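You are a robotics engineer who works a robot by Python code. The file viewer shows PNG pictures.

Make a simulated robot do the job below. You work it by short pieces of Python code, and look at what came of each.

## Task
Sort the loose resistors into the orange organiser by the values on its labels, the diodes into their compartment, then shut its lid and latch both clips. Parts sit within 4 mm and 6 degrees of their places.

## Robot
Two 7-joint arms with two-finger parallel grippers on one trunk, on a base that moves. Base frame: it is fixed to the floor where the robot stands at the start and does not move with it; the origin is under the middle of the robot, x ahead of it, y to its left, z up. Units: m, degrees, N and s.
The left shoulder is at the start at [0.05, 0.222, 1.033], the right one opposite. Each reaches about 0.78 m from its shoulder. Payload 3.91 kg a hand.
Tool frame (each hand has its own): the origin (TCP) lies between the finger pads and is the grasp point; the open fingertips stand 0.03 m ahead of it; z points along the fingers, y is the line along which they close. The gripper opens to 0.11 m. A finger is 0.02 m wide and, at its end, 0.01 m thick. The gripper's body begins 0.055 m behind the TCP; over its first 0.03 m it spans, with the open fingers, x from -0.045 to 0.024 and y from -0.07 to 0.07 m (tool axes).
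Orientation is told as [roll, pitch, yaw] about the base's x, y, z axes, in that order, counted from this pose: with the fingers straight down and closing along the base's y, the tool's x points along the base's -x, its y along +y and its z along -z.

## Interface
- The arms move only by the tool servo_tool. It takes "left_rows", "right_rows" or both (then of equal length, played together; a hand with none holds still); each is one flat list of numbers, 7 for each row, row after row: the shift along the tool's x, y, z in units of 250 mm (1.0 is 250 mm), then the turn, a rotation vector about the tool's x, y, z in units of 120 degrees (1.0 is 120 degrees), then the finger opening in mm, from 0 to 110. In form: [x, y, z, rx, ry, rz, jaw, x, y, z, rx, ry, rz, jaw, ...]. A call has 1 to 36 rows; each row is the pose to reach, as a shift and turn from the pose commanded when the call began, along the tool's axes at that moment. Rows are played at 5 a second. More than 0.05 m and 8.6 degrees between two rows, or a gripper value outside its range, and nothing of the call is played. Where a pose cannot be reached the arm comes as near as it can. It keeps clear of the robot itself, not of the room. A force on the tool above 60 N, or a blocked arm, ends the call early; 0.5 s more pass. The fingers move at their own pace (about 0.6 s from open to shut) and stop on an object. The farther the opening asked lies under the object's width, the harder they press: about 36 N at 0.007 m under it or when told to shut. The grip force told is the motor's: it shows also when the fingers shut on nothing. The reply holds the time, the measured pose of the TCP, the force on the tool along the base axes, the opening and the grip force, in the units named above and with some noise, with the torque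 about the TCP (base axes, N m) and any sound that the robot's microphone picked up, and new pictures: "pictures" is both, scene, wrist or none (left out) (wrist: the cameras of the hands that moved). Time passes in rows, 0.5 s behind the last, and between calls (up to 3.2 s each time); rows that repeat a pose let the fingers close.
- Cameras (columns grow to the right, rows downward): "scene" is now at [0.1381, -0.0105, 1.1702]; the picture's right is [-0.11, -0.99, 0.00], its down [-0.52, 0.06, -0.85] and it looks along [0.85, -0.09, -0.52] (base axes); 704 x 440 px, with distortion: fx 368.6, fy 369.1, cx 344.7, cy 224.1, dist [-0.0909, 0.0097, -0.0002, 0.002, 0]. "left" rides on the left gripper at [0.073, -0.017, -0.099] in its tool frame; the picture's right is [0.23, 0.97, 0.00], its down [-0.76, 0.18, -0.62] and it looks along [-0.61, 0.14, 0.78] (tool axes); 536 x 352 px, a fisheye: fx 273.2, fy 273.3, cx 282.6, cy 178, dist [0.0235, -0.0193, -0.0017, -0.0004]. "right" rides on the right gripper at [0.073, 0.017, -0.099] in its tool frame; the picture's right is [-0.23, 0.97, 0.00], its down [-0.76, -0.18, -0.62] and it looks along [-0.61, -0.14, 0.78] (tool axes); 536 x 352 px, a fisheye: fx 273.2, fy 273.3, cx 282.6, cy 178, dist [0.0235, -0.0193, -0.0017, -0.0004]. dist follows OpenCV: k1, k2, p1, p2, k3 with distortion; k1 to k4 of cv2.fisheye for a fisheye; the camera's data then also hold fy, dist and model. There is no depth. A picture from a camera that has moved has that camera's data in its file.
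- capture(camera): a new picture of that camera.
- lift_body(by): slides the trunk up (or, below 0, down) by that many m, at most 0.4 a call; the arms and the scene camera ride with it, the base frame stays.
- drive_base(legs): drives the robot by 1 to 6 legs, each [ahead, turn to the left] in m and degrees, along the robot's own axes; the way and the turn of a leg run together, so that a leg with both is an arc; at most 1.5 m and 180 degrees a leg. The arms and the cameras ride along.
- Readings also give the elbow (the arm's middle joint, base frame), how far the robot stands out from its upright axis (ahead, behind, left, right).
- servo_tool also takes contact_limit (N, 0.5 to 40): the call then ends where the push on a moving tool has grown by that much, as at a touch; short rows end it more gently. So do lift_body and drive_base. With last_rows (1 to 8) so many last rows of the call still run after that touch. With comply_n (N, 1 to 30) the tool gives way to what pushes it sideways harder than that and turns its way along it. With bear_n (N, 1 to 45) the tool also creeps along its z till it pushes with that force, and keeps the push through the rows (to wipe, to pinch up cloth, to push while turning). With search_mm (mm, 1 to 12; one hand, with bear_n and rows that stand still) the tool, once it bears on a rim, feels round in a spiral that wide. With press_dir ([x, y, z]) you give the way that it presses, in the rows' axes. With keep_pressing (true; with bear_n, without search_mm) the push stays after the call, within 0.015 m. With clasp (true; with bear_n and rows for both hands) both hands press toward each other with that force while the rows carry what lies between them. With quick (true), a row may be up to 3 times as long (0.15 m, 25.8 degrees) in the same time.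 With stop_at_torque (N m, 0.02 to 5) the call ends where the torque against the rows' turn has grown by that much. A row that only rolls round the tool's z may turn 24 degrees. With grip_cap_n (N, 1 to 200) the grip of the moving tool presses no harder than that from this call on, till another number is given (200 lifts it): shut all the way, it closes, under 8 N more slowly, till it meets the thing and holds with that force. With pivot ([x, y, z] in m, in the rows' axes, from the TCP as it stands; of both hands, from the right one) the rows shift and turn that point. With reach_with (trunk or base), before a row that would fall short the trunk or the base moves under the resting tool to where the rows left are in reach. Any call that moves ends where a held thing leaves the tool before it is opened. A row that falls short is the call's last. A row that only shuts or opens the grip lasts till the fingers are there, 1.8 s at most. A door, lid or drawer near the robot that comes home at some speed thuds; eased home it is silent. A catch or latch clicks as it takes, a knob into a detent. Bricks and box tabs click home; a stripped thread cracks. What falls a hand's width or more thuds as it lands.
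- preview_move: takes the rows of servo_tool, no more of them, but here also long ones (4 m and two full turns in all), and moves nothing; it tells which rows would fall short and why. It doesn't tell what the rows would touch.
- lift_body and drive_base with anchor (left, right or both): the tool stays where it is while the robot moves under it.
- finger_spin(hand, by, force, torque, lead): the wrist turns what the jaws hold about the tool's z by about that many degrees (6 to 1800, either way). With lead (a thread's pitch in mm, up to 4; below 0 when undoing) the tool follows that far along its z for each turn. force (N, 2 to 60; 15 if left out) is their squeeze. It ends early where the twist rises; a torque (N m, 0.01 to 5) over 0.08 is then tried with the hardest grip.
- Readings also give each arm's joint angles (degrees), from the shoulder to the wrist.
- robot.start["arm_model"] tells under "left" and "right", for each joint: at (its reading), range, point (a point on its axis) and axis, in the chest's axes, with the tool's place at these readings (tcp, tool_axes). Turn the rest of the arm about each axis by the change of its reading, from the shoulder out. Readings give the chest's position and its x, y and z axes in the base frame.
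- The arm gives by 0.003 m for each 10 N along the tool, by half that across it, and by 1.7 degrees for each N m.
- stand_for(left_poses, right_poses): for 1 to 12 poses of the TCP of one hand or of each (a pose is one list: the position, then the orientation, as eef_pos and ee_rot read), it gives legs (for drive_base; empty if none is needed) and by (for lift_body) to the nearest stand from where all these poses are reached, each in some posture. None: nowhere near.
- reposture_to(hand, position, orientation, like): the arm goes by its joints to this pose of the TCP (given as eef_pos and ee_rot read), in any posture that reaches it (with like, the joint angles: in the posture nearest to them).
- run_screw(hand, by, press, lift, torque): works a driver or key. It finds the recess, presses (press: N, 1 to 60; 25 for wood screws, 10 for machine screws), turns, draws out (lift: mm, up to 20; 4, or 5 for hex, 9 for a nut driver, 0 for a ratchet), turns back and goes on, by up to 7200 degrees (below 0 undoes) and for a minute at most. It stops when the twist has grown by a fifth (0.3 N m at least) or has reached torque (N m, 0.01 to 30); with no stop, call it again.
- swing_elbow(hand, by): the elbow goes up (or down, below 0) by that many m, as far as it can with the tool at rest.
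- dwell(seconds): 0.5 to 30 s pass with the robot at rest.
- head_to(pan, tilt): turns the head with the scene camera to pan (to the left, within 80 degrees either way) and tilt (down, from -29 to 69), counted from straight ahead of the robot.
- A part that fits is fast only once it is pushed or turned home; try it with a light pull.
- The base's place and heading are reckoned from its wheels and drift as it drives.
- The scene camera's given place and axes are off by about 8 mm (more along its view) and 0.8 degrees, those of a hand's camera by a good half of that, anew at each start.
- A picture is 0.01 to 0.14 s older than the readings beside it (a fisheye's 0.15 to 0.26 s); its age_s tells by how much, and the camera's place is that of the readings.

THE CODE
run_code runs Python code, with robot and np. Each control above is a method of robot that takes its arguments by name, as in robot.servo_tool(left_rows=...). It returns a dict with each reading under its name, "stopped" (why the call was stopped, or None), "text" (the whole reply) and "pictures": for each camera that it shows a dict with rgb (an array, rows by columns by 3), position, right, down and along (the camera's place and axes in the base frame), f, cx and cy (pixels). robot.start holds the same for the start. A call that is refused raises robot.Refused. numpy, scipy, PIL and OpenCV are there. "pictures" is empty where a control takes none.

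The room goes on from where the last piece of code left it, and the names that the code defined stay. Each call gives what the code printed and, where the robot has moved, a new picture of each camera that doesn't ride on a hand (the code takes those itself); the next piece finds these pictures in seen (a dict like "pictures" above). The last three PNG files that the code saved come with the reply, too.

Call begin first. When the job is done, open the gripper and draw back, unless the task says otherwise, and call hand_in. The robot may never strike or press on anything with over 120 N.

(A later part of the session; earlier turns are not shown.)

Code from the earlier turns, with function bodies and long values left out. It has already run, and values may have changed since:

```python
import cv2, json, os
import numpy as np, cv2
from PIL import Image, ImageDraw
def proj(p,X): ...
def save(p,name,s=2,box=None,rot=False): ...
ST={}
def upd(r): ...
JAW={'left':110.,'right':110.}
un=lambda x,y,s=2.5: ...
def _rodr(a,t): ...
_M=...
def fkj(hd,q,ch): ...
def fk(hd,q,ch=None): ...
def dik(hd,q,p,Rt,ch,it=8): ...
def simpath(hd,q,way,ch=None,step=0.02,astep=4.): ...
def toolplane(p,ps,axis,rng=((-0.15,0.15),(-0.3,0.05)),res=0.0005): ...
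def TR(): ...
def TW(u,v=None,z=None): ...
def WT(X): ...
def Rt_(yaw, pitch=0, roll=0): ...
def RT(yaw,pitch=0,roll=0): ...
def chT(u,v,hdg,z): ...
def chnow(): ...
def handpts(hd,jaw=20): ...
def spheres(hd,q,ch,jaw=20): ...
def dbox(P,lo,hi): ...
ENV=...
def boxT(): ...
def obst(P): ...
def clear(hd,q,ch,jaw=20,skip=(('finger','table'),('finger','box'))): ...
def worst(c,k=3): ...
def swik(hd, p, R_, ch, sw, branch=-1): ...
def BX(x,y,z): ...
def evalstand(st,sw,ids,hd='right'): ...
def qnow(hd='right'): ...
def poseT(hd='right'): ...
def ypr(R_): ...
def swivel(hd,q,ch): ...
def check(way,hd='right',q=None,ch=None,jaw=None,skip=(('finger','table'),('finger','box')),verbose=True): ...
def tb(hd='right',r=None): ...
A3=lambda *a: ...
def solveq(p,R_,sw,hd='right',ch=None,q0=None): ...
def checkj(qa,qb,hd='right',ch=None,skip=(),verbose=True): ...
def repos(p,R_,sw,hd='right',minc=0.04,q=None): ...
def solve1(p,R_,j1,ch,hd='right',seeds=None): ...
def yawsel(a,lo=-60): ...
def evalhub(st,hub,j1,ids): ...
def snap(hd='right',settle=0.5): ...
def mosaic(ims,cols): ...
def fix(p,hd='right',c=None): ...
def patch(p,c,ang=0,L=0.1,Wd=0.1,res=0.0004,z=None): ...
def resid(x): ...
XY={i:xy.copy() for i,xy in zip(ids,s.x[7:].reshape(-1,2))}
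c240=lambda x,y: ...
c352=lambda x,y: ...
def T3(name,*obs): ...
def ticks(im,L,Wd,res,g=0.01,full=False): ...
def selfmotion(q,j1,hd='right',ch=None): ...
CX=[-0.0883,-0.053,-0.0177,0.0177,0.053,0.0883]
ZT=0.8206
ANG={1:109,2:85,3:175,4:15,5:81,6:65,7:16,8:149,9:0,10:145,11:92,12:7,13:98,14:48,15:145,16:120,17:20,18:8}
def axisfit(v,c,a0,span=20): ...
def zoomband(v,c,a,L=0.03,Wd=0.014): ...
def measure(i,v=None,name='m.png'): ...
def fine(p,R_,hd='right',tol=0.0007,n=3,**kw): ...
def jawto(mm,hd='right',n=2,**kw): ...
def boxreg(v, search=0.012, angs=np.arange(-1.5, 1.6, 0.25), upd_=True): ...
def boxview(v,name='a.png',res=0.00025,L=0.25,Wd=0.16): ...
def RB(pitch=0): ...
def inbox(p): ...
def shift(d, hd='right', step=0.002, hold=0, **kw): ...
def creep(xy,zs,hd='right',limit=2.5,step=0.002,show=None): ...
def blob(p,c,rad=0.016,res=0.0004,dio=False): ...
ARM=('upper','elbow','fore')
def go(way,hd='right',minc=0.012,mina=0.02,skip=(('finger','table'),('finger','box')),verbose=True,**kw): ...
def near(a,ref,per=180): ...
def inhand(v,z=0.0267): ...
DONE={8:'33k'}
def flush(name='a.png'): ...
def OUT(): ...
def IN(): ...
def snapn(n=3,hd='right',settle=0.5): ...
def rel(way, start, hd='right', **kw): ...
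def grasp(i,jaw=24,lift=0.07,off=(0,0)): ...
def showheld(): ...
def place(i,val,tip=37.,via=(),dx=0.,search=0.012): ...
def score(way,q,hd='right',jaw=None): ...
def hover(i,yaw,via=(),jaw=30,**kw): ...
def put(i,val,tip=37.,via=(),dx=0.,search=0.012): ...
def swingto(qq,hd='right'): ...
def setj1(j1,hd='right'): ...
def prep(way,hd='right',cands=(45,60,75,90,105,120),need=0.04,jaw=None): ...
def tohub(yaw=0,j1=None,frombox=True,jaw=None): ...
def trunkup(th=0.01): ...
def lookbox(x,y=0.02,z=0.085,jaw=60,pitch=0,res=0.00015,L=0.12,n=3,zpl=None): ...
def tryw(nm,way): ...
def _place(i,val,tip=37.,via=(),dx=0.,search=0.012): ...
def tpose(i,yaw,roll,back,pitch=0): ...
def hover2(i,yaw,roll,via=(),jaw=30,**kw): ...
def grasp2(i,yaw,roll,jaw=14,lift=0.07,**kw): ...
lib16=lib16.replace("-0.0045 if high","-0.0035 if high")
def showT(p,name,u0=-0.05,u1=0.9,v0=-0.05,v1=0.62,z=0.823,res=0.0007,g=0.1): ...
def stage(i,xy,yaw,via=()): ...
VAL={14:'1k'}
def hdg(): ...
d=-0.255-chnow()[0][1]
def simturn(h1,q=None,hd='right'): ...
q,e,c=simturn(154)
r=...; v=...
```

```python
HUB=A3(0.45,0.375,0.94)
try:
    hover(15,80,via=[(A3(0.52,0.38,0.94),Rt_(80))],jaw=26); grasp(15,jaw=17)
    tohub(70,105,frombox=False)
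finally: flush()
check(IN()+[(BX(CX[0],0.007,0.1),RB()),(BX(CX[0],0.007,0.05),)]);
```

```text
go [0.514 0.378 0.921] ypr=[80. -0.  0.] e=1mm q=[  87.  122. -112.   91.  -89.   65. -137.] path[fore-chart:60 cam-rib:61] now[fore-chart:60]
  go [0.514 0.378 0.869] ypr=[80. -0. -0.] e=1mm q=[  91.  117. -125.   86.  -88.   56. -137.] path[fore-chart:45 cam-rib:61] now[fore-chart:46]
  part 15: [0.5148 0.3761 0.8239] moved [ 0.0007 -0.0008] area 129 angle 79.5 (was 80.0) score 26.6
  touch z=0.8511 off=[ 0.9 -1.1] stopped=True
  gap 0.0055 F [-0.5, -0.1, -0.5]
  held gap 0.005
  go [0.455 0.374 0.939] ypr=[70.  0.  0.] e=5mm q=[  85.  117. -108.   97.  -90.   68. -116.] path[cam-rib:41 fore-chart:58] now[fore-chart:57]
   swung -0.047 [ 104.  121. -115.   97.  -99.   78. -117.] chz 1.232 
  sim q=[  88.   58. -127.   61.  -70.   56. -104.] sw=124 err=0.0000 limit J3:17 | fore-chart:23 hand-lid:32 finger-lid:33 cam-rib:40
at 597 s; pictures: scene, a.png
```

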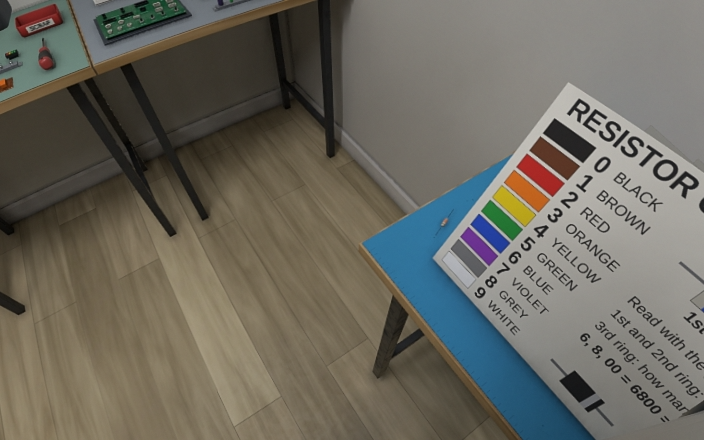

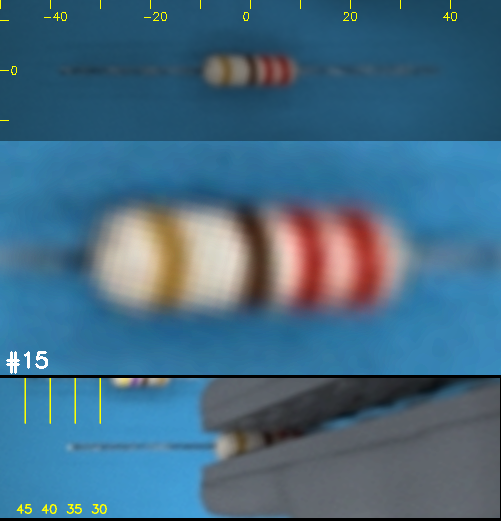

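```python
try:
    trunkup(0.006)
    put(15,'220',36.5,via=IN(),dx=-0.0062)
    tohub(76,None,jaw=26)
    hover(16,80,via=[(A3(0.53,0.38,0.935),Rt_(80))],jaw=26); grasp(16,jaw=17)
    tohub(70,105,frombox=False)
finally: flush()
```

```text
trunk up 0.007 1.2381 None
  go [0.323 0.342 0.93 ] ypr=[76.  0. -0.] e=2mm q=[ 108.  102. -127.  103.  -98.   72.  -99.] path[fore-chart:25 finger-lid:47] now[fore-chart:36]
  go [0.132 0.398 0.89 ] ypr=[76. -0.  0.] e=4mm q=[  87.   58. -120.   61.  -74.   60. -103.] path[finger-lid:37 hand-lid:39] now[upper-chart:50]
  boxreg score 0.97 dx=3.3 dy=4.8 da=-1.00
  boxreg score 0.98 dx=1.2 dy=1.8 da=0.00
  release at [-0.4 -2.3 58.1] 
  go [0.453 0.375 0.94 ] ypr=[76.  0.  0.] e=3mm q=[ 100.  119. -115.   96.  -97.   74. -123.] path[fore-chart:36 finger-lid:36] now[fore-chart:48]
  go [0.547 0.372 0.919] ypr=[80. -1.  0.] e=3mm q=[  98.  128. -116.   89.  -95.   69. -142.] path[cam-rib:40 fore-chart:51] now[fore-chart:65]
  go [0.55  0.374 0.867] ypr=[80.  0. -0.] e=1mm q=[ 105.  125. -128.   83.  -96.   64. -144.] path[fore-chart:54 cam-rib:83] now[fore-chart:53]
  part 16: [0.5513 0.3752 0.8239] moved [0.0017 0.002 ] area 130 angle 79.5 (was 80.0) score 25.2
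  touch z=0.8511 off=[-1.8  0.4] stopped=True
  gap 0.0049 F [0.6, -0.4, 0.3]
  held gap 0.0049
  go [0.451 0.374 0.941] ypr=[70.  0.  0.] e=2mm q=[  99.  118. -115.   96.  -96.   74. -116.] path[cam-rib:42 fore-chart:49] now[fore-chart:49]
   swung -0.015 [ 106.  120. -117.   97. -100.   78. -117.] chz 1.241
at 626 s; pictures: scene, a.png
```

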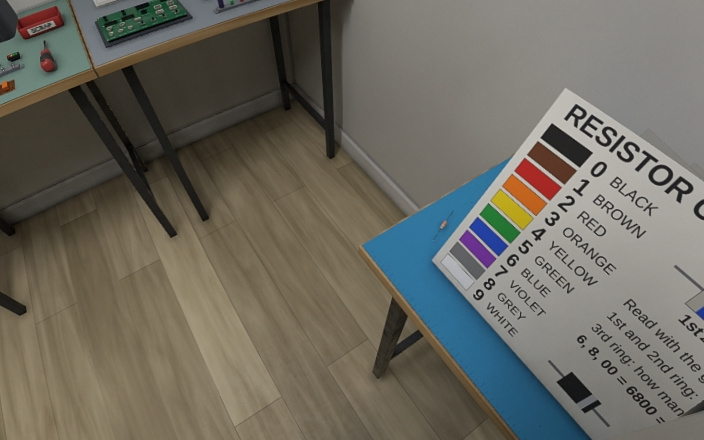

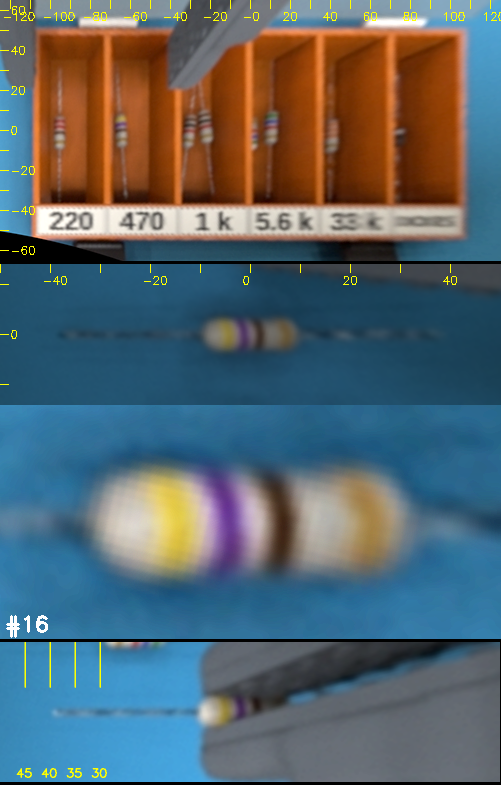

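```python
try:
    put(16,'470',39.5,via=IN(),dx=0.0062)
    tohub(76,None,jaw=26)
    hover(17,80,via=[(A3(0.55,0.38,0.935),Rt_(80))],jaw=26); grasp(17,jaw=18)
    tohub(70,96,frombox=False)
finally: flush()
```

```text
go [0.328 0.348 0.929] ypr=[75.  0. -0.] e=2mm q=[ 104.  102. -125.  102.  -98.   70.  -99.] path[fore-chart:26 finger-lid:47] now[fore-chart:39]
  go [0.191 0.394 0.888] ypr=[75.  0.  0.] e=3mm q=[  90.   68. -124.   72.  -78.   57. -101.] path[finger-lid:36 hand-lid:38] now[upper-chart:61]
  boxreg score 0.96 dx=-0.6 dy=-0.6 da=0.00
  release at [-3.5 -1.1 58.2] 
  go [0.45  0.376 0.941] ypr=[76.  0.  0.] e=2mm q=[  98.  118. -115.   96.  -95.   72. -122.] path[finger-lid:36 fore-chart:38] now[fore-chart:51]
  go [0.581 0.377 0.918] ypr=[80.  0. -0.] e=3mm q=[  97.  128. -116.   84.  -92.   69. -149.] path[cam-rib:40 fore-chart:53] now[fore-chart:84]
  go [0.58  0.372 0.869] ypr=[80.  0.  0.] e=3mm q=[ 103.  127. -128.   79.  -93.   62. -150.] path[fore-chart:71 cam-chart:95] now[fore-chart:71]
  part 17: [0.5827 0.3754 0.8239] moved [0.0016 0.0007] area 126 angle 79.6 (was 80.0) score 22.3
  touch z=0.8519 off=[-0.1 -0.2] stopped=True
  gap 0.0051 F [0.0, -0.2, -0.9]
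  held gap 0.0051
  go [0.449 0.375 0.941] ypr=[70.  0.  0.] e=2mm q=[  96.  118. -113.   96.  -95.   72. -116.] path[cam-rib:42 fore-chart:51] now[fore-chart:53]
at 650 s; pictures: scene, a.png
```

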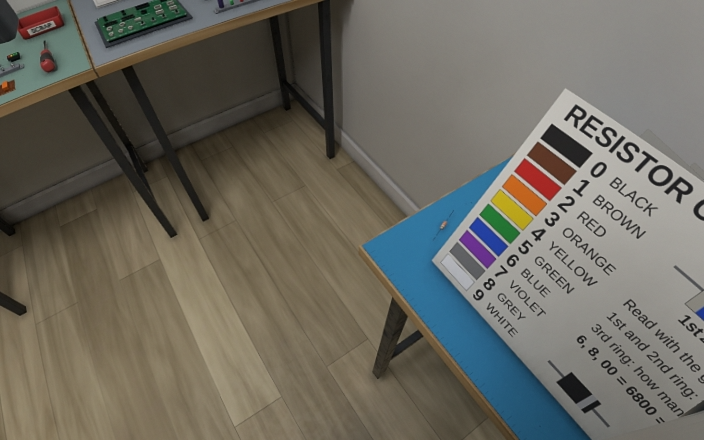

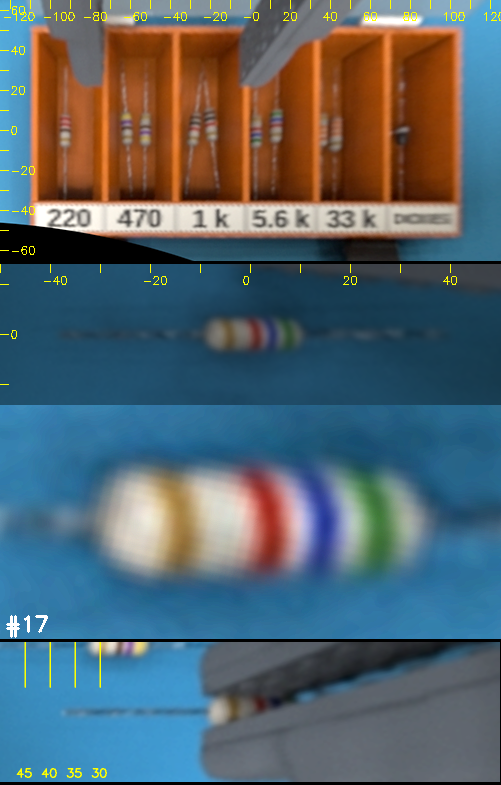

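```python
try:
    put(17,'5.6k',37.5,via=IN(),dx=0.0)
    tohub(76,None,jaw=26)
    hover(18,80,via=[(A3(0.57,0.38,0.935),Rt_(80))],jaw=26); grasp(18,jaw=20)
    tohub(70,98,frombox=False)
finally: flush()
```

```text
go [0.328 0.348 0.928] ypr=[75. -0.  0.] e=3mm q=[  97.  101. -119.  102.  -96.   68.  -99.] path[fore-chart:42 finger-lid:47] now[fore-chart:44]
  go [0.25  0.371 0.89 ] ypr=[75. -0.  0.] e=4mm q=[  90.   82. -121.   86.  -88.   58.  -97.] path[finger-lid:36 hand-lid:38] now[fore-chart:55]
  boxreg score 0.99 dx=-2.4 dy=-1.2 da=0.00
  release at [ 0.   2.1 49.4] 
  go [0.45  0.375 0.94 ] ypr=[76.  0.  0.] e=1mm q=[  94.  117. -113.   96.  -94.   70. -122.] path[finger-lid:36 cam-rib:39] now[fore-chart:56]
  go [0.613 0.368 0.92 ] ypr=[80.  0. -0.] e=2mm q=[  93.  131. -115.   82.  -89.   68. -154.] path[cam-rib:41 fore-chart:57] now[fore-chart:101]
  go [0.613 0.368 0.869] ypr=[80.  0.  0.] e=2mm q=[ 100.  128. -126.   77.  -90.   61. -156.] path[fore-chart:89 hand-table:102] now[fore-chart:90]
  part 18: [0.6162 0.3691 0.8239] moved [0.0022 0.0026] area 132 angle 79.6 (was 80.0) score 21.4
  touch z=0.8500 off=[ 0.8 -2.4] stopped=True
  gap 0.0051 F [-0.6, -0.2, -0.2]
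  held gap 0.0051
  go [0.452 0.376 0.936] ypr=[70.  0. -0.] e=4mm q=[  90.  116. -112.   96.  -92.   69. -116.] path[cam-rib:41 fore-chart:55] now[fore-chart:56]
   swung -0.017 [  99.  118. -115.   96.  -96.   73. -116.] chz 1.2398
at 677 s; pictures: scene, a.png
```

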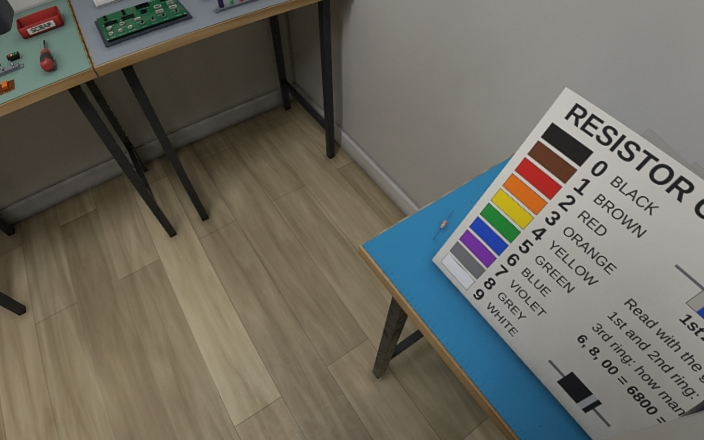

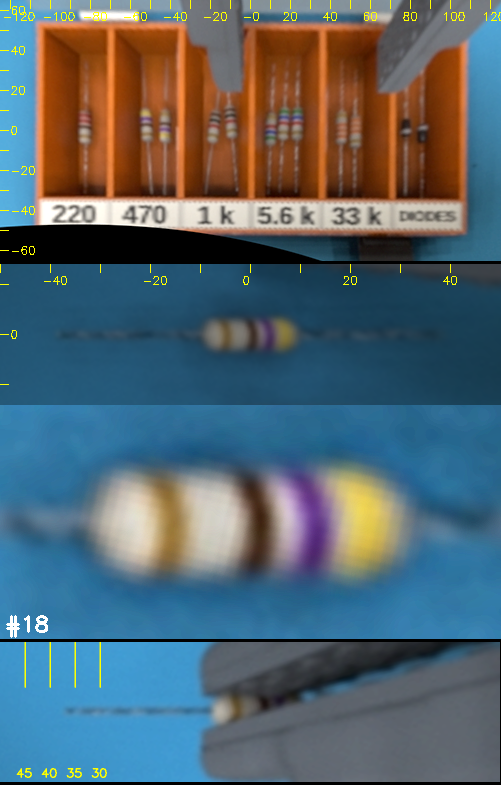

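```python
try:
    put(18,'470',37,via=IN(),dx=-0.0007)
    go([(BX(CX[2]+0.017,0.028,0.078),RB())],jaw=70,verbose=False); v=snapn(4); boxreg(v); VK=v
    im=patch(v,BX(CX[2],0.007,0),ENV['box_a'],0.05,0.10,0.000125,z=ZT+0.007)[0]
    Image.fromarray(ticks(np.clip(255*(im/255.*1.7)**0.85,0,255).astype(np.uint8),0.05,0.10,0.000125,0.005)).save('b.png')
    print(inbox(WT(v['position'])))
    tohub(76,None,jaw=26)
    hover(14,80,via=[(A3(0.48,0.38,0.935),Rt_(80))],jaw=26); grasp(14,jaw=20)
    tohub(70,98,frombox=False)
finally: flush()
```

```text
go [0.326 0.347 0.93 ] ypr=[75. -0. -0.] e=1mm q=[  99.  102. -120.  102.  -96.   69.  -99.] path[fore-chart:36 finger-lid:47] now[fore-chart:45]
  go [0.177 0.389 0.89 ] ypr=[75.  0.  0.] e=4mm q=[  88.   67. -121.   72.  -79.   58.  -99.] path[finger-lid:36 hand-lid:38] now[upper-chart:59]
  boxreg score 0.98 dx=1.5 dy=0.3 da=-0.25
  boxreg score 0.98 dx=0.3 dy=0.9 da=0.00
  release at [-1.4  0.8 49.6] 
  boxreg score 0.29 dx=12.0 dy=0.0 da=0.00
Traceback (most recent call last):
  File "code82", line 4, in <module>
    go([(BX(CX[2]+0.017,0.028,0.078),RB())],jaw=70,verbose=False); v=snapn(4); boxreg(v); VK=v
                                                                               ~~~~~~^^^
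AssertionError: 0.2882641553878784
at 689 s; pictures: scene, a.png
```

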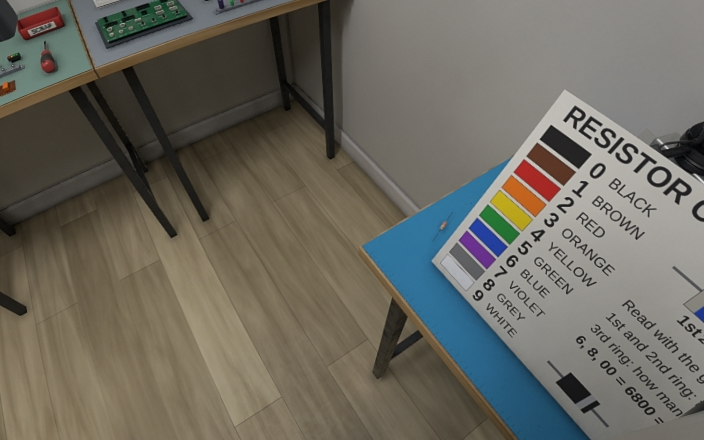

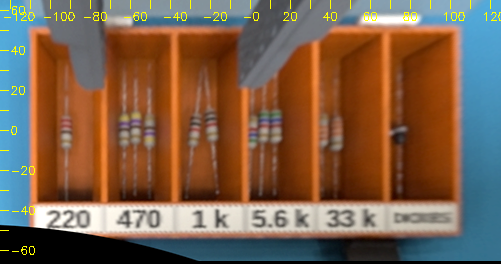

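```python
VK=v
im=patch(v,BX(CX[2],0.007,0),ENV['box_a'],0.05,0.10,0.000125,z=ZT+0.007)[0]
Image.fromarray(ticks(np.clip(255*(im/255.*1.7)**0.85,0,255).astype(np.uint8),0.05,0.10,0.000125,0.005)).save('b.png')
print(inbox(WT(v['position'])))
```

```text
[-0.0215 -0.0426  0.1779]
at 689 s; pictures: b.png
```

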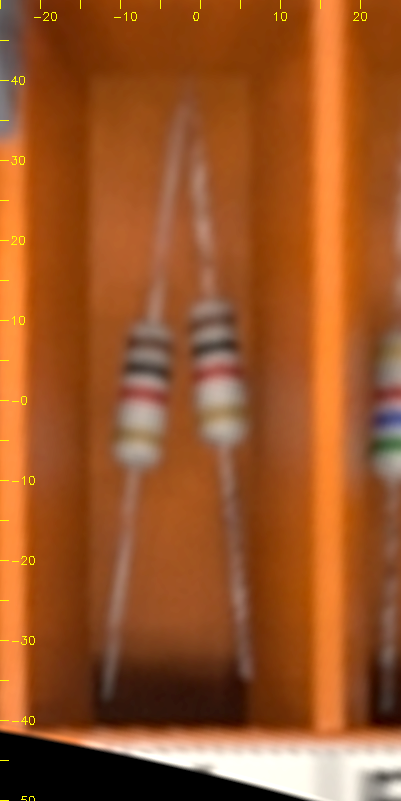

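```python
try:
    tohub(76,None,jaw=26)
    hover(14,80,via=[(A3(0.48,0.38,0.935),Rt_(80))],jaw=26); grasp(14,jaw=20)
    tohub(70,98,frombox=False)
finally: flush()
```

```text
go [0.45  0.378 0.943] ypr=[76.  0.  0.] e=4mm q=[  96.  117. -113.   95.  -94.   72. -122.] path[finger-lid:28 hand-lid:31] now[fore-chart:55]
  go [0.486 0.373 0.921] ypr=[80.  0.  0.] e=1mm q=[  95.  121. -116.   93.  -94.   68. -132.] path[cam-rib:42 fore-chart:49] now[fore-chart:48]
  prep [ 0.054  0.029 12.755  0.   ] -> [  46.  114.  -95.   93.  -70.   45. -136.] [ 0.079  0.051 34.566  0.   ]
   swung 0.09 [  50.  114.  -97.   93.  -72.   46. -135.] chz 1.2429 
  go [0.485 0.373 0.867] ypr=[80. -0. -0.] e=2mm q=[  49.  106. -104.   88.  -70.   37. -135.] path[cam-rib:42 fore-chart:55] now[fore-chart:54]
  part 14: [0.4872 0.3768 0.8239] moved [0.0003 0.0029] area 133 angle 79.6 (was 80.0) score 21.2
  touch z=0.8520 off=[-0.6  0. ] stopped=True
  gap 0.0053 F [-0.4, 0.5, -0.6]
  held gap 0.0052
  go [0.45  0.376 0.939] ypr=[70.  0. -0.] e=1mm q=[  46.  113.  -88.   96.  -74.   50. -118.] path[cam-rib:40 hand-lid:71] now[fore-chart:86]
   swung -0.094 [  99.  118. -116.   96.  -96.   73. -116.] chz 1.243
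at 706 s; pictures: scene, a.png
```

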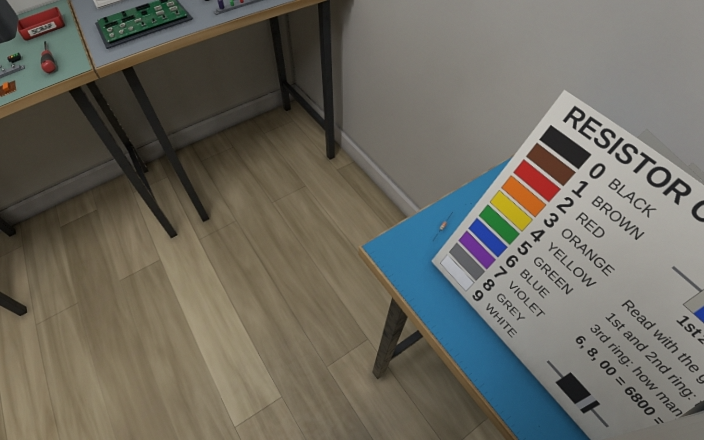

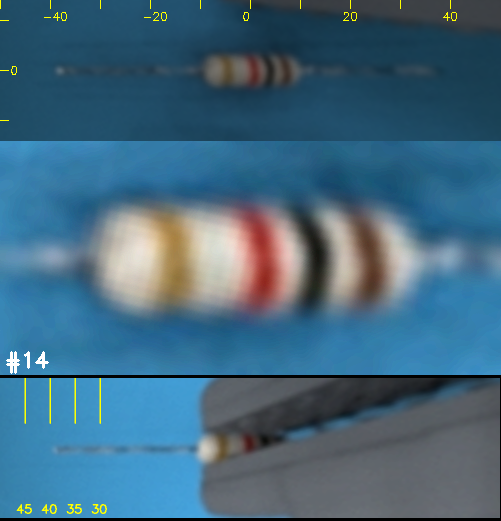

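```python
def closeup(k,name='b.png',ret=False):
    go([(BX(CX[k]+0.017,0.010,0.08),RB())],jaw=70,verbose=False); v=snapn(4); boxreg(v)
    im=patch(v,BX(CX[k],0.007,0),ENV['box_a'],0.044,0.10,0.000125,z=ZT+0.007)[0]
    im=ticks(np.clip(255*(im/255.*1.7)**0.85,0,255).astype(np.uint8),0.044,0.10,0.000125,0.005)
    if name: Image.fromarray(im).save(name)
    return im
try:
    put(14,'1k',39.5,via=IN(),dx=0.0007)
    closeup(2)
finally: flush()
```

```text
go [0.329 0.348 0.931] ypr=[75. -0.  0.] e=2mm q=[  98.  102. -120.  102.  -97.   69.  -98.] path[fore-chart:38 finger-lid:46] now[fore-chart:45]
  go [0.213 0.383 0.889] ypr=[75. -0. -0.] e=3mm q=[  88.   73. -121.   78.  -83.   58.  -98.] path[finger-lid:36 hand-lid:38] now[fore-chart:60]
  boxreg score 0.97 dx=-1.8 dy=-2.1 da=0.00
  release at [ 2.6  0.5 56.3] stopped
Traceback (most recent call last):
  File "code85", line 9, in <module>
    put(14,'1k',39.5,via=IN(),dx=0.0007)
    ~~~^^^^^^^^^^^^^^^^^^^^^^^^^^^^^^^^^
RuntimeError: touch on rim
at 713 s; pictures: scene, a.png
```

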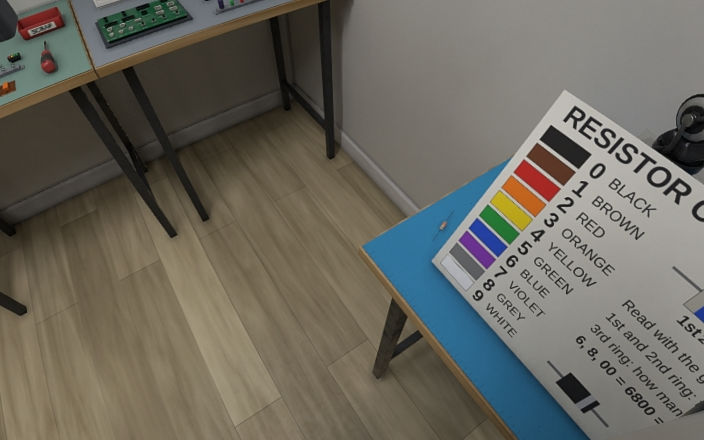

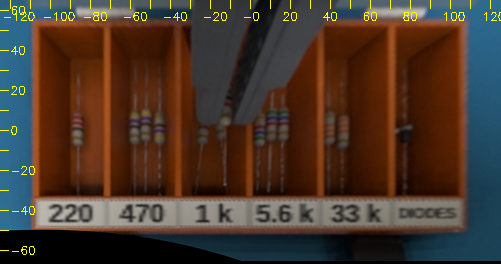

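```python
shift([0,0,0.003])
for k in range(3):
    v=snapn(2); boxreg(v); e=inbox(v['tool'][0])[:2]-[CX[2]+0.0005,0.0095]; print(e*1000)
    if np.abs(e).max()<0.0009: break
    shift(boxT()[1]@[-e[0],-e[1],0],step=0.001)
z=inbox(poseT()[0])[2]; print(z)
r=shift([0,0,0.0505-z],step=0.0012,contact_limit=2.5); print(r['stopped'],inbox(poseT()[0]))
v=snapn(2); boxreg(v); boxview(v,'a.png',0.0003,0.16,0.13); print(inbox(v['tool'][0]))
```

```text
boxreg score 0.96 dx=-0.9 dy=2.1 da=0.00
[5.1577 0.0559]
  boxreg score 0.95 dx=0.9 dy=0.3 da=0.00
[-1.0025  0.6221]
  boxreg score 0.95 dx=-1.2 dy=-0.9 da=0.25
[ 0.6005 -0.0573]
0.05989999999999984
None [-0.0167  0.0087  0.0507]
  boxreg score 0.97 dx=0.0 dy=0.0 da=-0.25
[-0.0167  0.0086  0.0508]
at 720 s; pictures: scene, a.png
```

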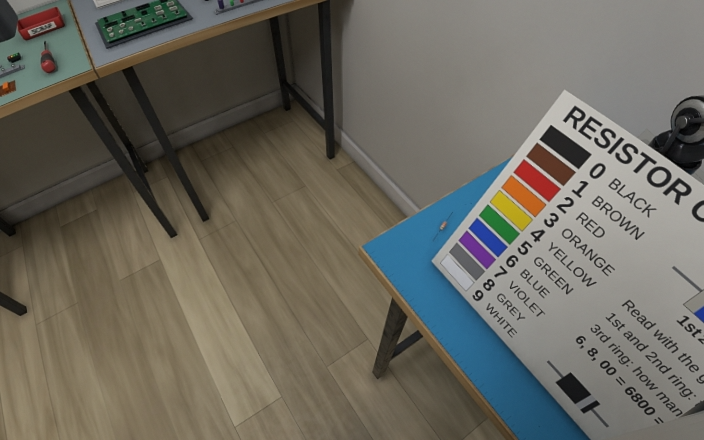

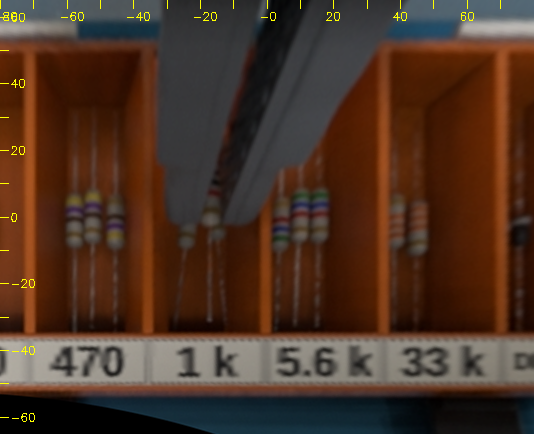

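```python
lib16=lib16.replace("    r=shift([0,0,-0.0035 if high else -0.011],step=0.0015,contact_limit=2.5)\n",
"""    for _ in range(2):
        v=snapn(2); boxreg(v,angs=[0.]); e=inbox(v['tool'][0])[:2]-[x,y]
        if np.abs(e).max()<0.0012: break
        shift(boxT()[1]@[-e[0]*0.85,-e[1]*0.85,0],step=0.001)
    r=shift([0,0,-0.0035 if high else -0.011],step=0.0015,contact_limit=2.5)
""")
open('lib16.py','w').write(lib16); exec(lib16)
jawto(8.8,n=3); shift([0,0,0.02],step=0.005); DONE[14]='1k'
upd(robot.dwell(seconds=2)); closeup(2);
```

```text
boxreg score 0.94 dx=2.1 dy=-0.3 da=0.00
at 725 s; pictures: scene, b.png
```

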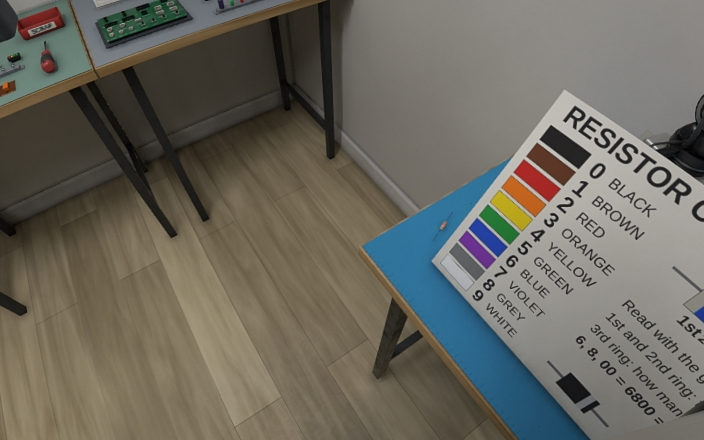

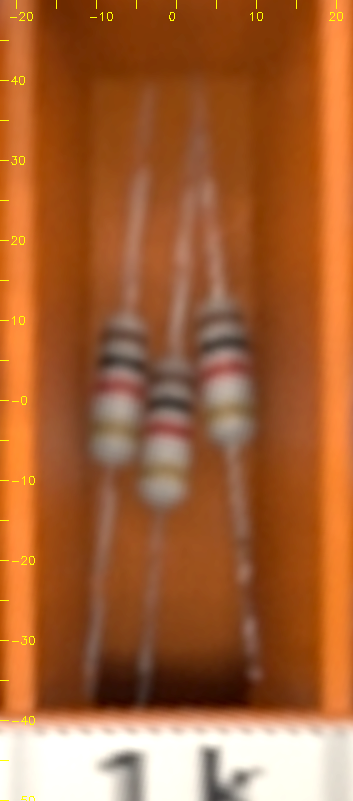

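```python
go([(BX(0.02,-0.01,0.19),RB())],jaw=0)
prep([(BX(0.07,0.115,0.19),RB()),(BX(0.07,0.115,0.14),)],jaw=0)
go([(BX(0.07,0.06,0.19),RB())])
v=snapn(); save(v,'right.png',2.5,rot=True,box=(0,0,536,240)); VL0=v
for a in (90,100,112,120):
    print(a,[np.round((np.array([536,240])-0.5-proj(v,TW(BX(x,0.055-0.108*np.cos(np.radians(a)),0.029+0.108*np.sin(np.radians(a))))))*2.5) for x in(-0.107,0.107)])
```

```text
go [0.247 0.358 1.009] ypr=[75.  0. -0.] e=2mm q=[ 100.   90. -108.   97.  -91.   82.  -93.] path[cam-rib:43 cam-chart:45] now[upper-chart:70]
  go [0.312 0.412 1.012] ypr=[75. -0.  0.] e=2mm q=[  98.   96. -105.   88.  -90.   83. -109.] path[finger-lid:39 cam-chart:55] now[upper-chart:69]
90 [array([ 60., 410.]), array([799., 297.])]
100 [array([ 70., 355.]), array([775., 240.])]
112 [array([ 92., 303.]), array([747., 191.])]
120 [array([110., 277.]), array([730., 169.])]
at 728 s; pictures: scene, right.png
```

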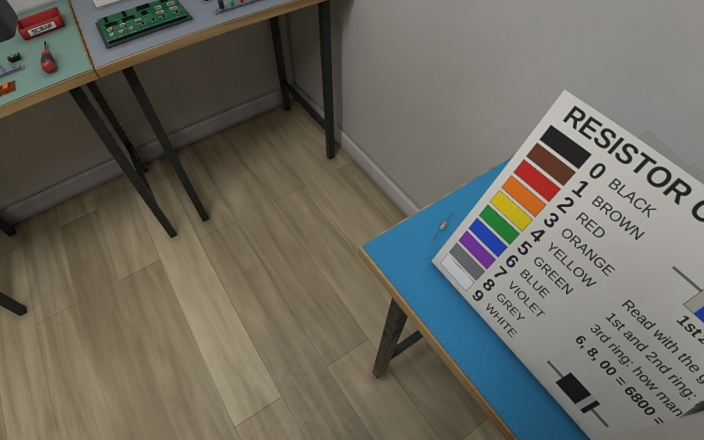

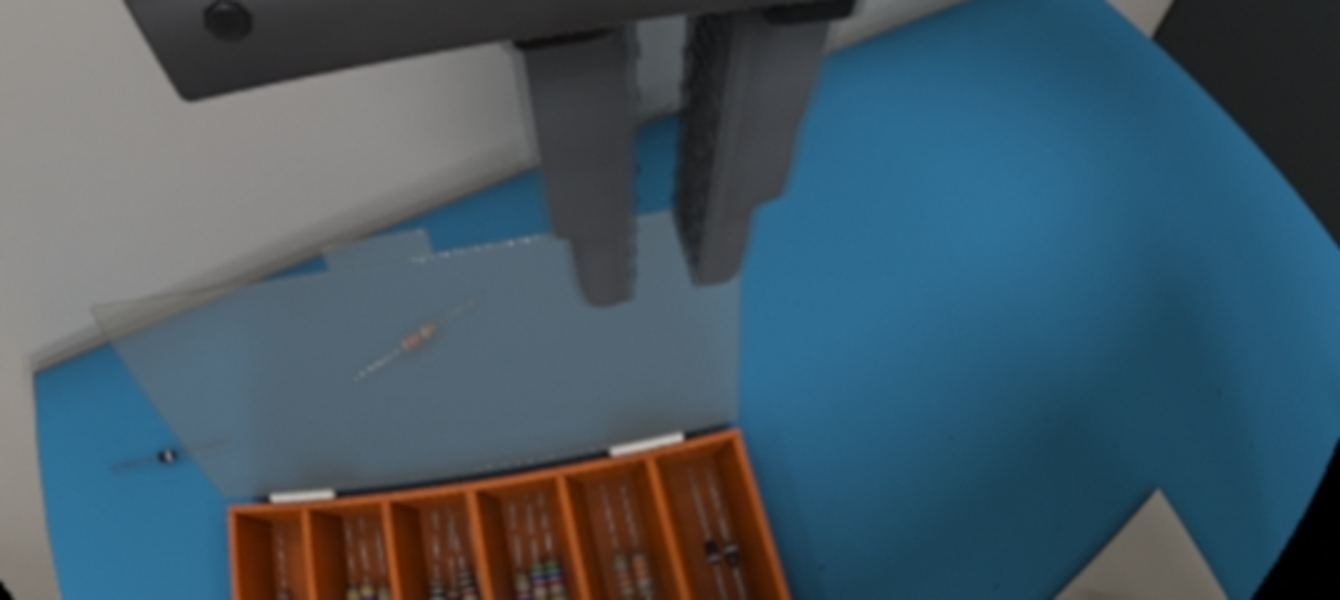

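```python
print(ST['right_finger_gap'],ST['right_gripper_force'],JAW)
upd(robot.dwell(seconds=1.0)); print(ST['right_finger_gap'],ST['right_gripper_force'])
r=jawto(0,n=2); print(ST['right_finger_gap'],ST['right_gripper_force'])
```

```text
0.0102 0.0 {'left': 20.0, 'right': 0.0}
0.0 21.1
0.0 21.3
at 730 s; pictures: scene
```

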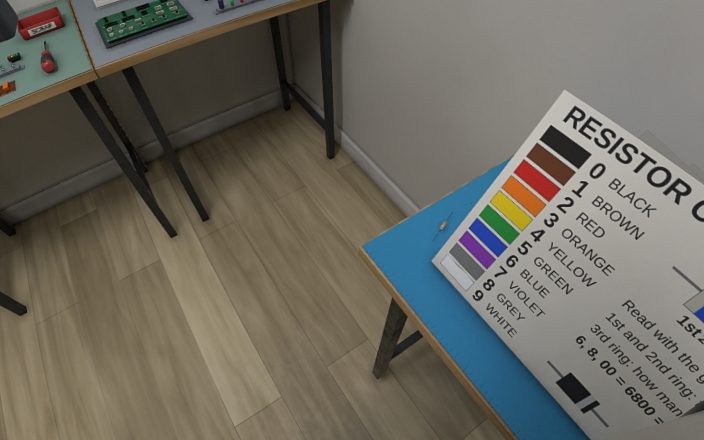

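```python
SK=(('finger','table'),('finger','box'),('finger','lid'))
def lidangle(v,x=-0.107):
    # draw candidate top edges
    im=save(v,'_t.png',2.5,rot=True,box=(0,0,536,240)); d=ImageDraw.Draw(im)
    for a in (70,80,90,100,112):
        for xx in(-0.107,0.107):
            P=(np.array([536,240])-0.5-proj(v,TW(BX(xx,0.055-0.108*np.cos(np.radians(a)),0.029+0.108*np.sin(np.radians(a))))))*2.5
            d.ellipse([P[0]-3,P[1]-3,P[0]+3,P[1]+3],outline=(255,255,0)); d.text((P[0]+5,P[1]-5),str(a),fill=(255,255,0))
    return im
go([(BX(0.05,0.116,0.19),RB())])
r=go([(BX(0.05,0.116,0.14),RB())],step=0.005,contact_limit=3,minc=0.005); print(r['stopped'])
r=go([(BX(0.05,0.080,0.14),RB())],step=0.002,contact_limit=3,skip=SK); print(r['stopped'],ST['right_force'])
v1=snapn(2)
r=go([(BX(0.05,0.116,0.14),RB())],step=0.004,skip=SK)
upd(robot.dwell(seconds=1.5)); v2=snapn(2)
lidangle(v1).save('a.png'); lidangle(v2).save('b.png')
```

```text
go [0.308 0.47  1.009] ypr=[75. -0. -0.] e=2mm q=[  96.   87. -106.   68.  -86.   81. -119.] path[finger-lid:30 hand-wall:50] now[fore-wall:57]
  go [0.31  0.471 0.961] ypr=[75. -0. -0.] e=2mm q=[  89.   84. -108.   65.  -82.   72. -121.] path[finger-lid:10 hand-wall:50] now[fore-wall:56]
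None
  go [0.298 0.436 0.961] ypr=[75.  0. -0.] e=1mm q=[  89.   88. -107.   77.  -86.   72. -113.] path[hand-lid:65 upper-chart:67] now[upper-chart:67]
None [-0.5, 0.3, -0.1]
  go [0.31  0.471 0.96 ] ypr=[75.  0.  0.] e=2mm q=[  88.   85. -107.   65.  -82.   72. -121.] path[hand-wall:50 fore-wall:56] now[fore-wall:56]
at 742 s; pictures: scene, a.png, _t.png, b.png
```

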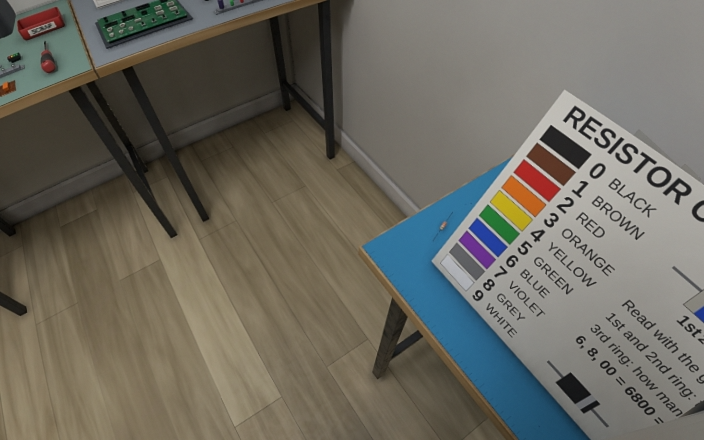

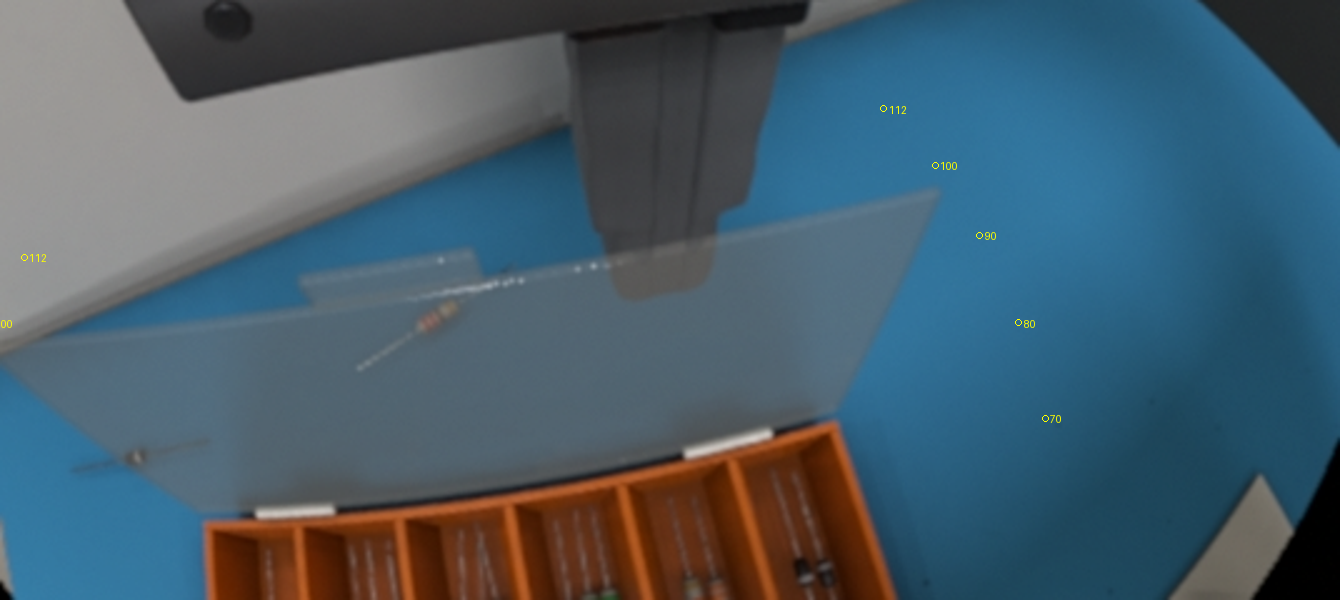

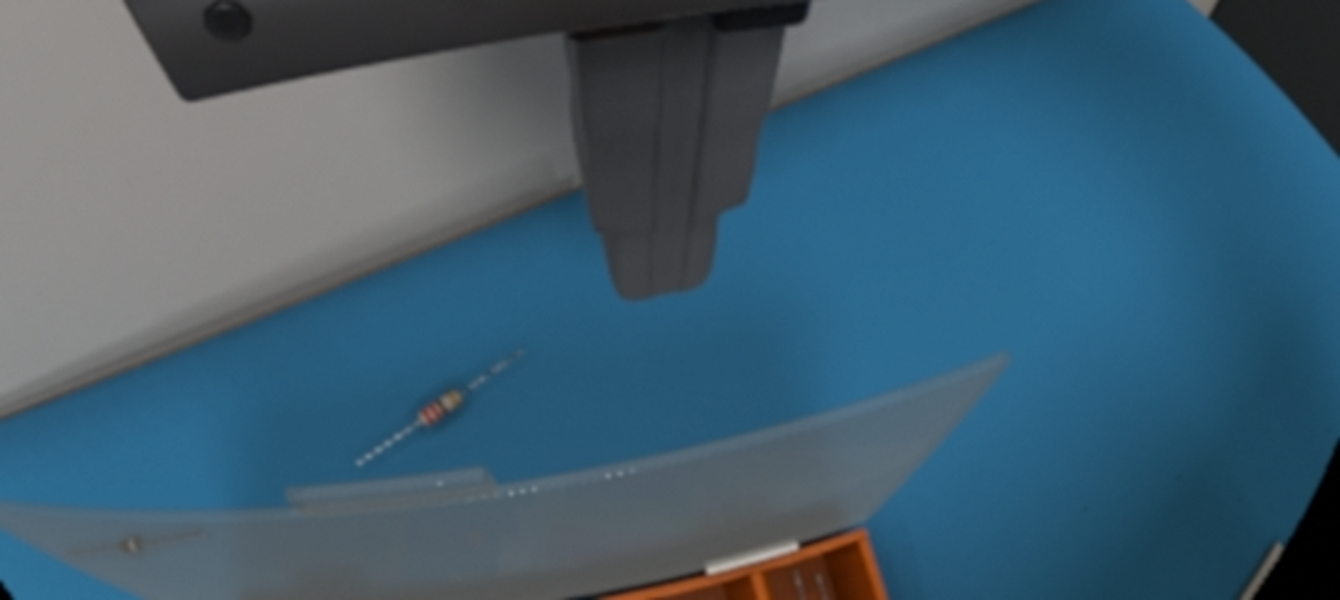

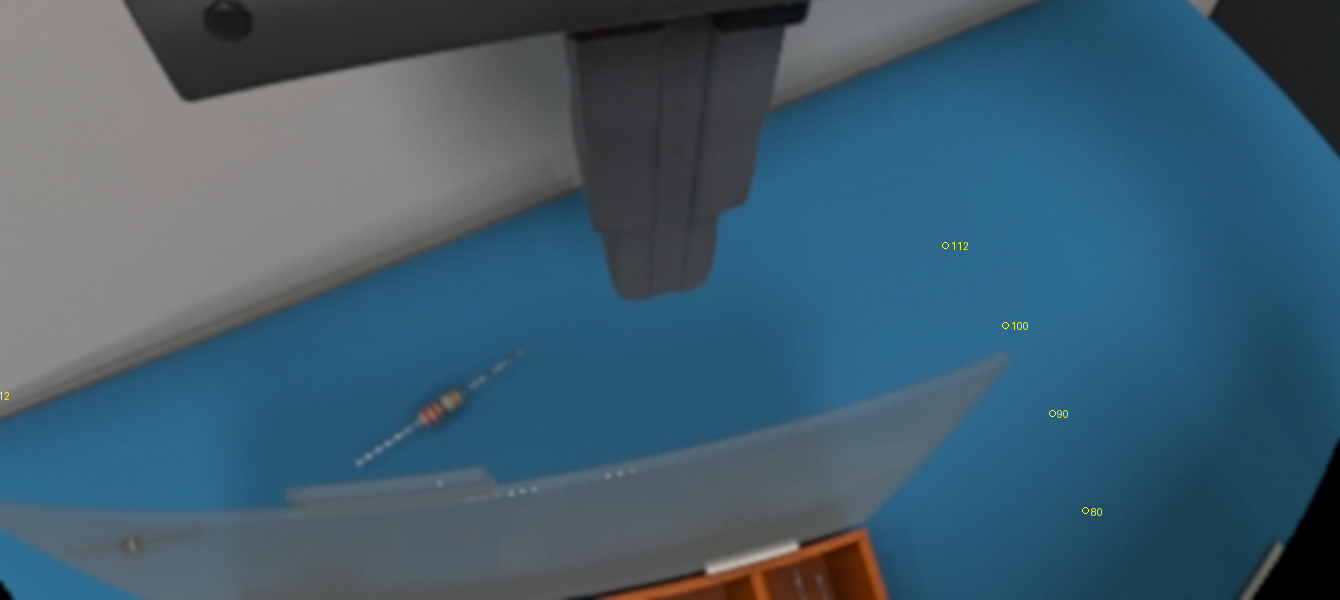

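```python
b=blob(v2,(*XY[4],ZT+0.0033),rad=0.02); print(b); XY[4]=b[0][:2].copy(); ANG[4]=axisfit(v2,b[0],15)[0]; print(ANG[4],inbox(b[0]))
r=go([(BX(0.05,0.062,0.148),RB())],step=0.002,contact_limit=3,skip=SK)
r=go([(BX(0.05,0.085,0.15),RB()),(BX(0.05,0.085,0.2),RB()),(BX(0.05,0.04,0.2),RB())],step=0.01,skip=SK)
v=snapn(2); im=lidangle(v); os.remove('_t.png'); im.resize((804,360)).save('a.png')
def allpost(p,R_,ch,hd='right'):
    out=[]
    for seed in ([100,60,-125,80,-75,55],[20,110,-70,80,-75,55],[-30,110,-20,80,-75,55]):
        for j7 in(-100,60):
            q,e=solve1(p,R_,seed[0],ch,seeds=[seed+[j7]])
            if e<0.002: break
        if e>0.002: continue
        for j in(-60,165): out+=selfmotion(q,j,hd,ch)[::3]
    return out
def bestpost(p,R_,ch,jaw=20):
    lo,hi=_M['right'][5].T; best=(-9,None,None)
    for q in allpost(p,R_,ch):
        m=np.minimum(q-lo,hi-q).min()
        if m<6 or q[5]<12: continue
        W=clear('right',q,ch,jaw); c=min(v for k,v in W.items() if k[0] in ARM)
        if c>best[0]: best=(c,q,W)
    return best
ENV['lid']=87.
TG={'p2':(A3(0.027,0.372,0.851),Rt_(85)),'p3':(A3(0.089,0.488,0.851),Rt_(-5)),'p4':(A3(*XY[4],0.851),Rt_(15)),'c1':(BX(CX[0],0.007,0.055),RB()),'c6':(BX(CX[5],0.007,0.055),RB()),
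'clipL':(BX(-0.07,-0.07,0.045),RB()),'clipR':(BX(0.07,-0.07,0.045),RB()),'clipR20':(BX(0.07,-0.06,0.045),RB(20)),'p1':(A3(0.04,0.15,0.851),Rt_(-71))}
for st in [(0.12,-0.245,155,1.238),(-0.10,-0.2,140,1.238),(-0.245,0.03,90,1.238)]:
    ch=chT(*st); print(st,(ch[0]+ch[1]@[0.05,-0.222,0]).round(3))
    for k,(p,R_) in TG.items():
        c,q,W=bestpost(p,R_,ch); print('  ',k,round(c,3),None if q is None else (q.round(0),worst(W,2)))
```

```text
(array([0.2436, 0.5031, 0.8239]), np.float64(0.009123531105586074), np.float64(149.12))
12.346710405297687 [-0.021   0.1301  0.0033]
  go [0.293 0.419 0.969] ypr=[75.  0.  0.] e=2mm q=[  88.   90. -104.   83.  -88.   74. -109.] path[upper-chart:67 hand-wall:67] now[upper-chart:68]
  go [0.288 0.397 1.021] ypr=[74. -0.  0.] e=1mm q=[  91.   94.  -96.   91.  -90.   84. -104.] path[upper-chart:67 elbow-chart:70] now[upper-chart:71]
(0.12, -0.245, 155, 1.238) [ 0.169 -0.023  1.238]
   p2 0.052 (array([  96.,   78., -138.,   84.,  -82.,   48., -107.]), 'fore-chart:52 upper-chart:62')
   p3 0.039 (array([  83.,   70., -138.,   47.,  -48.,   51.,  -57.]), 'hand-lid:11 hand-wall:28')
   p4 0.024 (array([  71.,   80., -138.,   38.,  -30.,   52., -103.]), 'hand-wall:11 hand-lid:23')
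   c1 0.068 (array([ -54.,  125.,  -33.,   85.,    5.,   25., -165.]), 'hand-lid:-8 finger-lid:26')
   c6 0.059 (array([  13.,  111.,  -93.,   90.,  -28.,   23., -165.]), 'hand-lid:-8 finger-lid:26')
   clipL 0.031 (array([ -41.,  120.,  -36.,  104.,  -45.,   12., -121.]), 'cam-rib:31 fore-rib:31')
   clipR 0.007 (array([  14.,  114.,  -93.,  108.,  -67.,   12., -125.]), 'fore-chart:7 cam-chart:27')
   clipR20 0.049 (array([  15.,  107.,  -92.,   89.,  -25.,   42., -166.]), 'hand-lid:27 fore-lid:49')
   p1 -0.023 (array([  89.,   80., -139.,  128., -126.,   53.,  107.]), 'fore-chart:-23 hand-chart:-9')
(-0.1, -0.2, 140, 1.238) [0.004 0.002 1.238]
   p2 0.09 (array([ -58.,  128.,  -23.,   97.,  -15.,   13., -166.]), 'hand-box:71 hand-lid:78')
   p3 0.039 (array([  88.,   79., -138.,   58.,  -58.,   49.,  -68.]), 'hand-lid:11 hand-wall:28')
   p4 -9 None
   c1 0.068 (array([ -31.,  112.,  -45.,   85.,  -26.,   26., -165.]), 'hand-lid:-8 finger-lid:26')
   c6 0.065 (array([-59., 109., -60.,  70.,  49.,  42., 126.]), 'hand-lid:-8 finger-lid:26')
   clipL 0.031 (array([ -21.,  114.,  -59.,  103.,  -40.,   12., -153.]), 'fore-rib:31 cam-rib:31')
   clipR -0.011 (array([  55.,  119., -122.,   92.,  -60.,   29., -165.]), 'fore-chart:-11 cam-chart:27')
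   clipR20 -9 None
   p1 -0.004 (array([  76.,  107., -140.,  138., -144.,   50.,   81.]), 'hand-chart:-9 fore-chart:-4')
(-0.245, 0.03, 90, 1.238) [-0.023  0.08   1.238]
   p2 0.054 (array([  95.,   54., -139.,  113., -108.,   48., -110.]), 'fore-chart:54 fore-rib:66')
   p3 0.039 (array([  95.,   45., -139.,   82.,  -78.,   45.,  -54.]), 'hand-lid:11 hand-wall:28')
   p4 0.024 (array([  88.,   50., -139.,   55.,  -57.,   50., -112.]), 'hand-wall:11 hand-lid:23')
   c1 0.046 (array([ 102.,   68., -140.,  101.,  -93.,   51., -132.]), 'hand-lid:-8 finger-lid:26')
   c6 -9 None
   clipL 0.023 (array([ -55.,  119.,    0.,  116., -101.,   31., -117.]), 'fore-rib:23 fore-chart:29')
   clipR -0.009 (array([ -33.,  110.,  -28.,  100.,  -72.,   28., -165.]), 'fore-chart:-9 cam-chart:27')
   clipR20 -9 None
   p1 -9 None
at 752 s; pictures: scene, a.png
```

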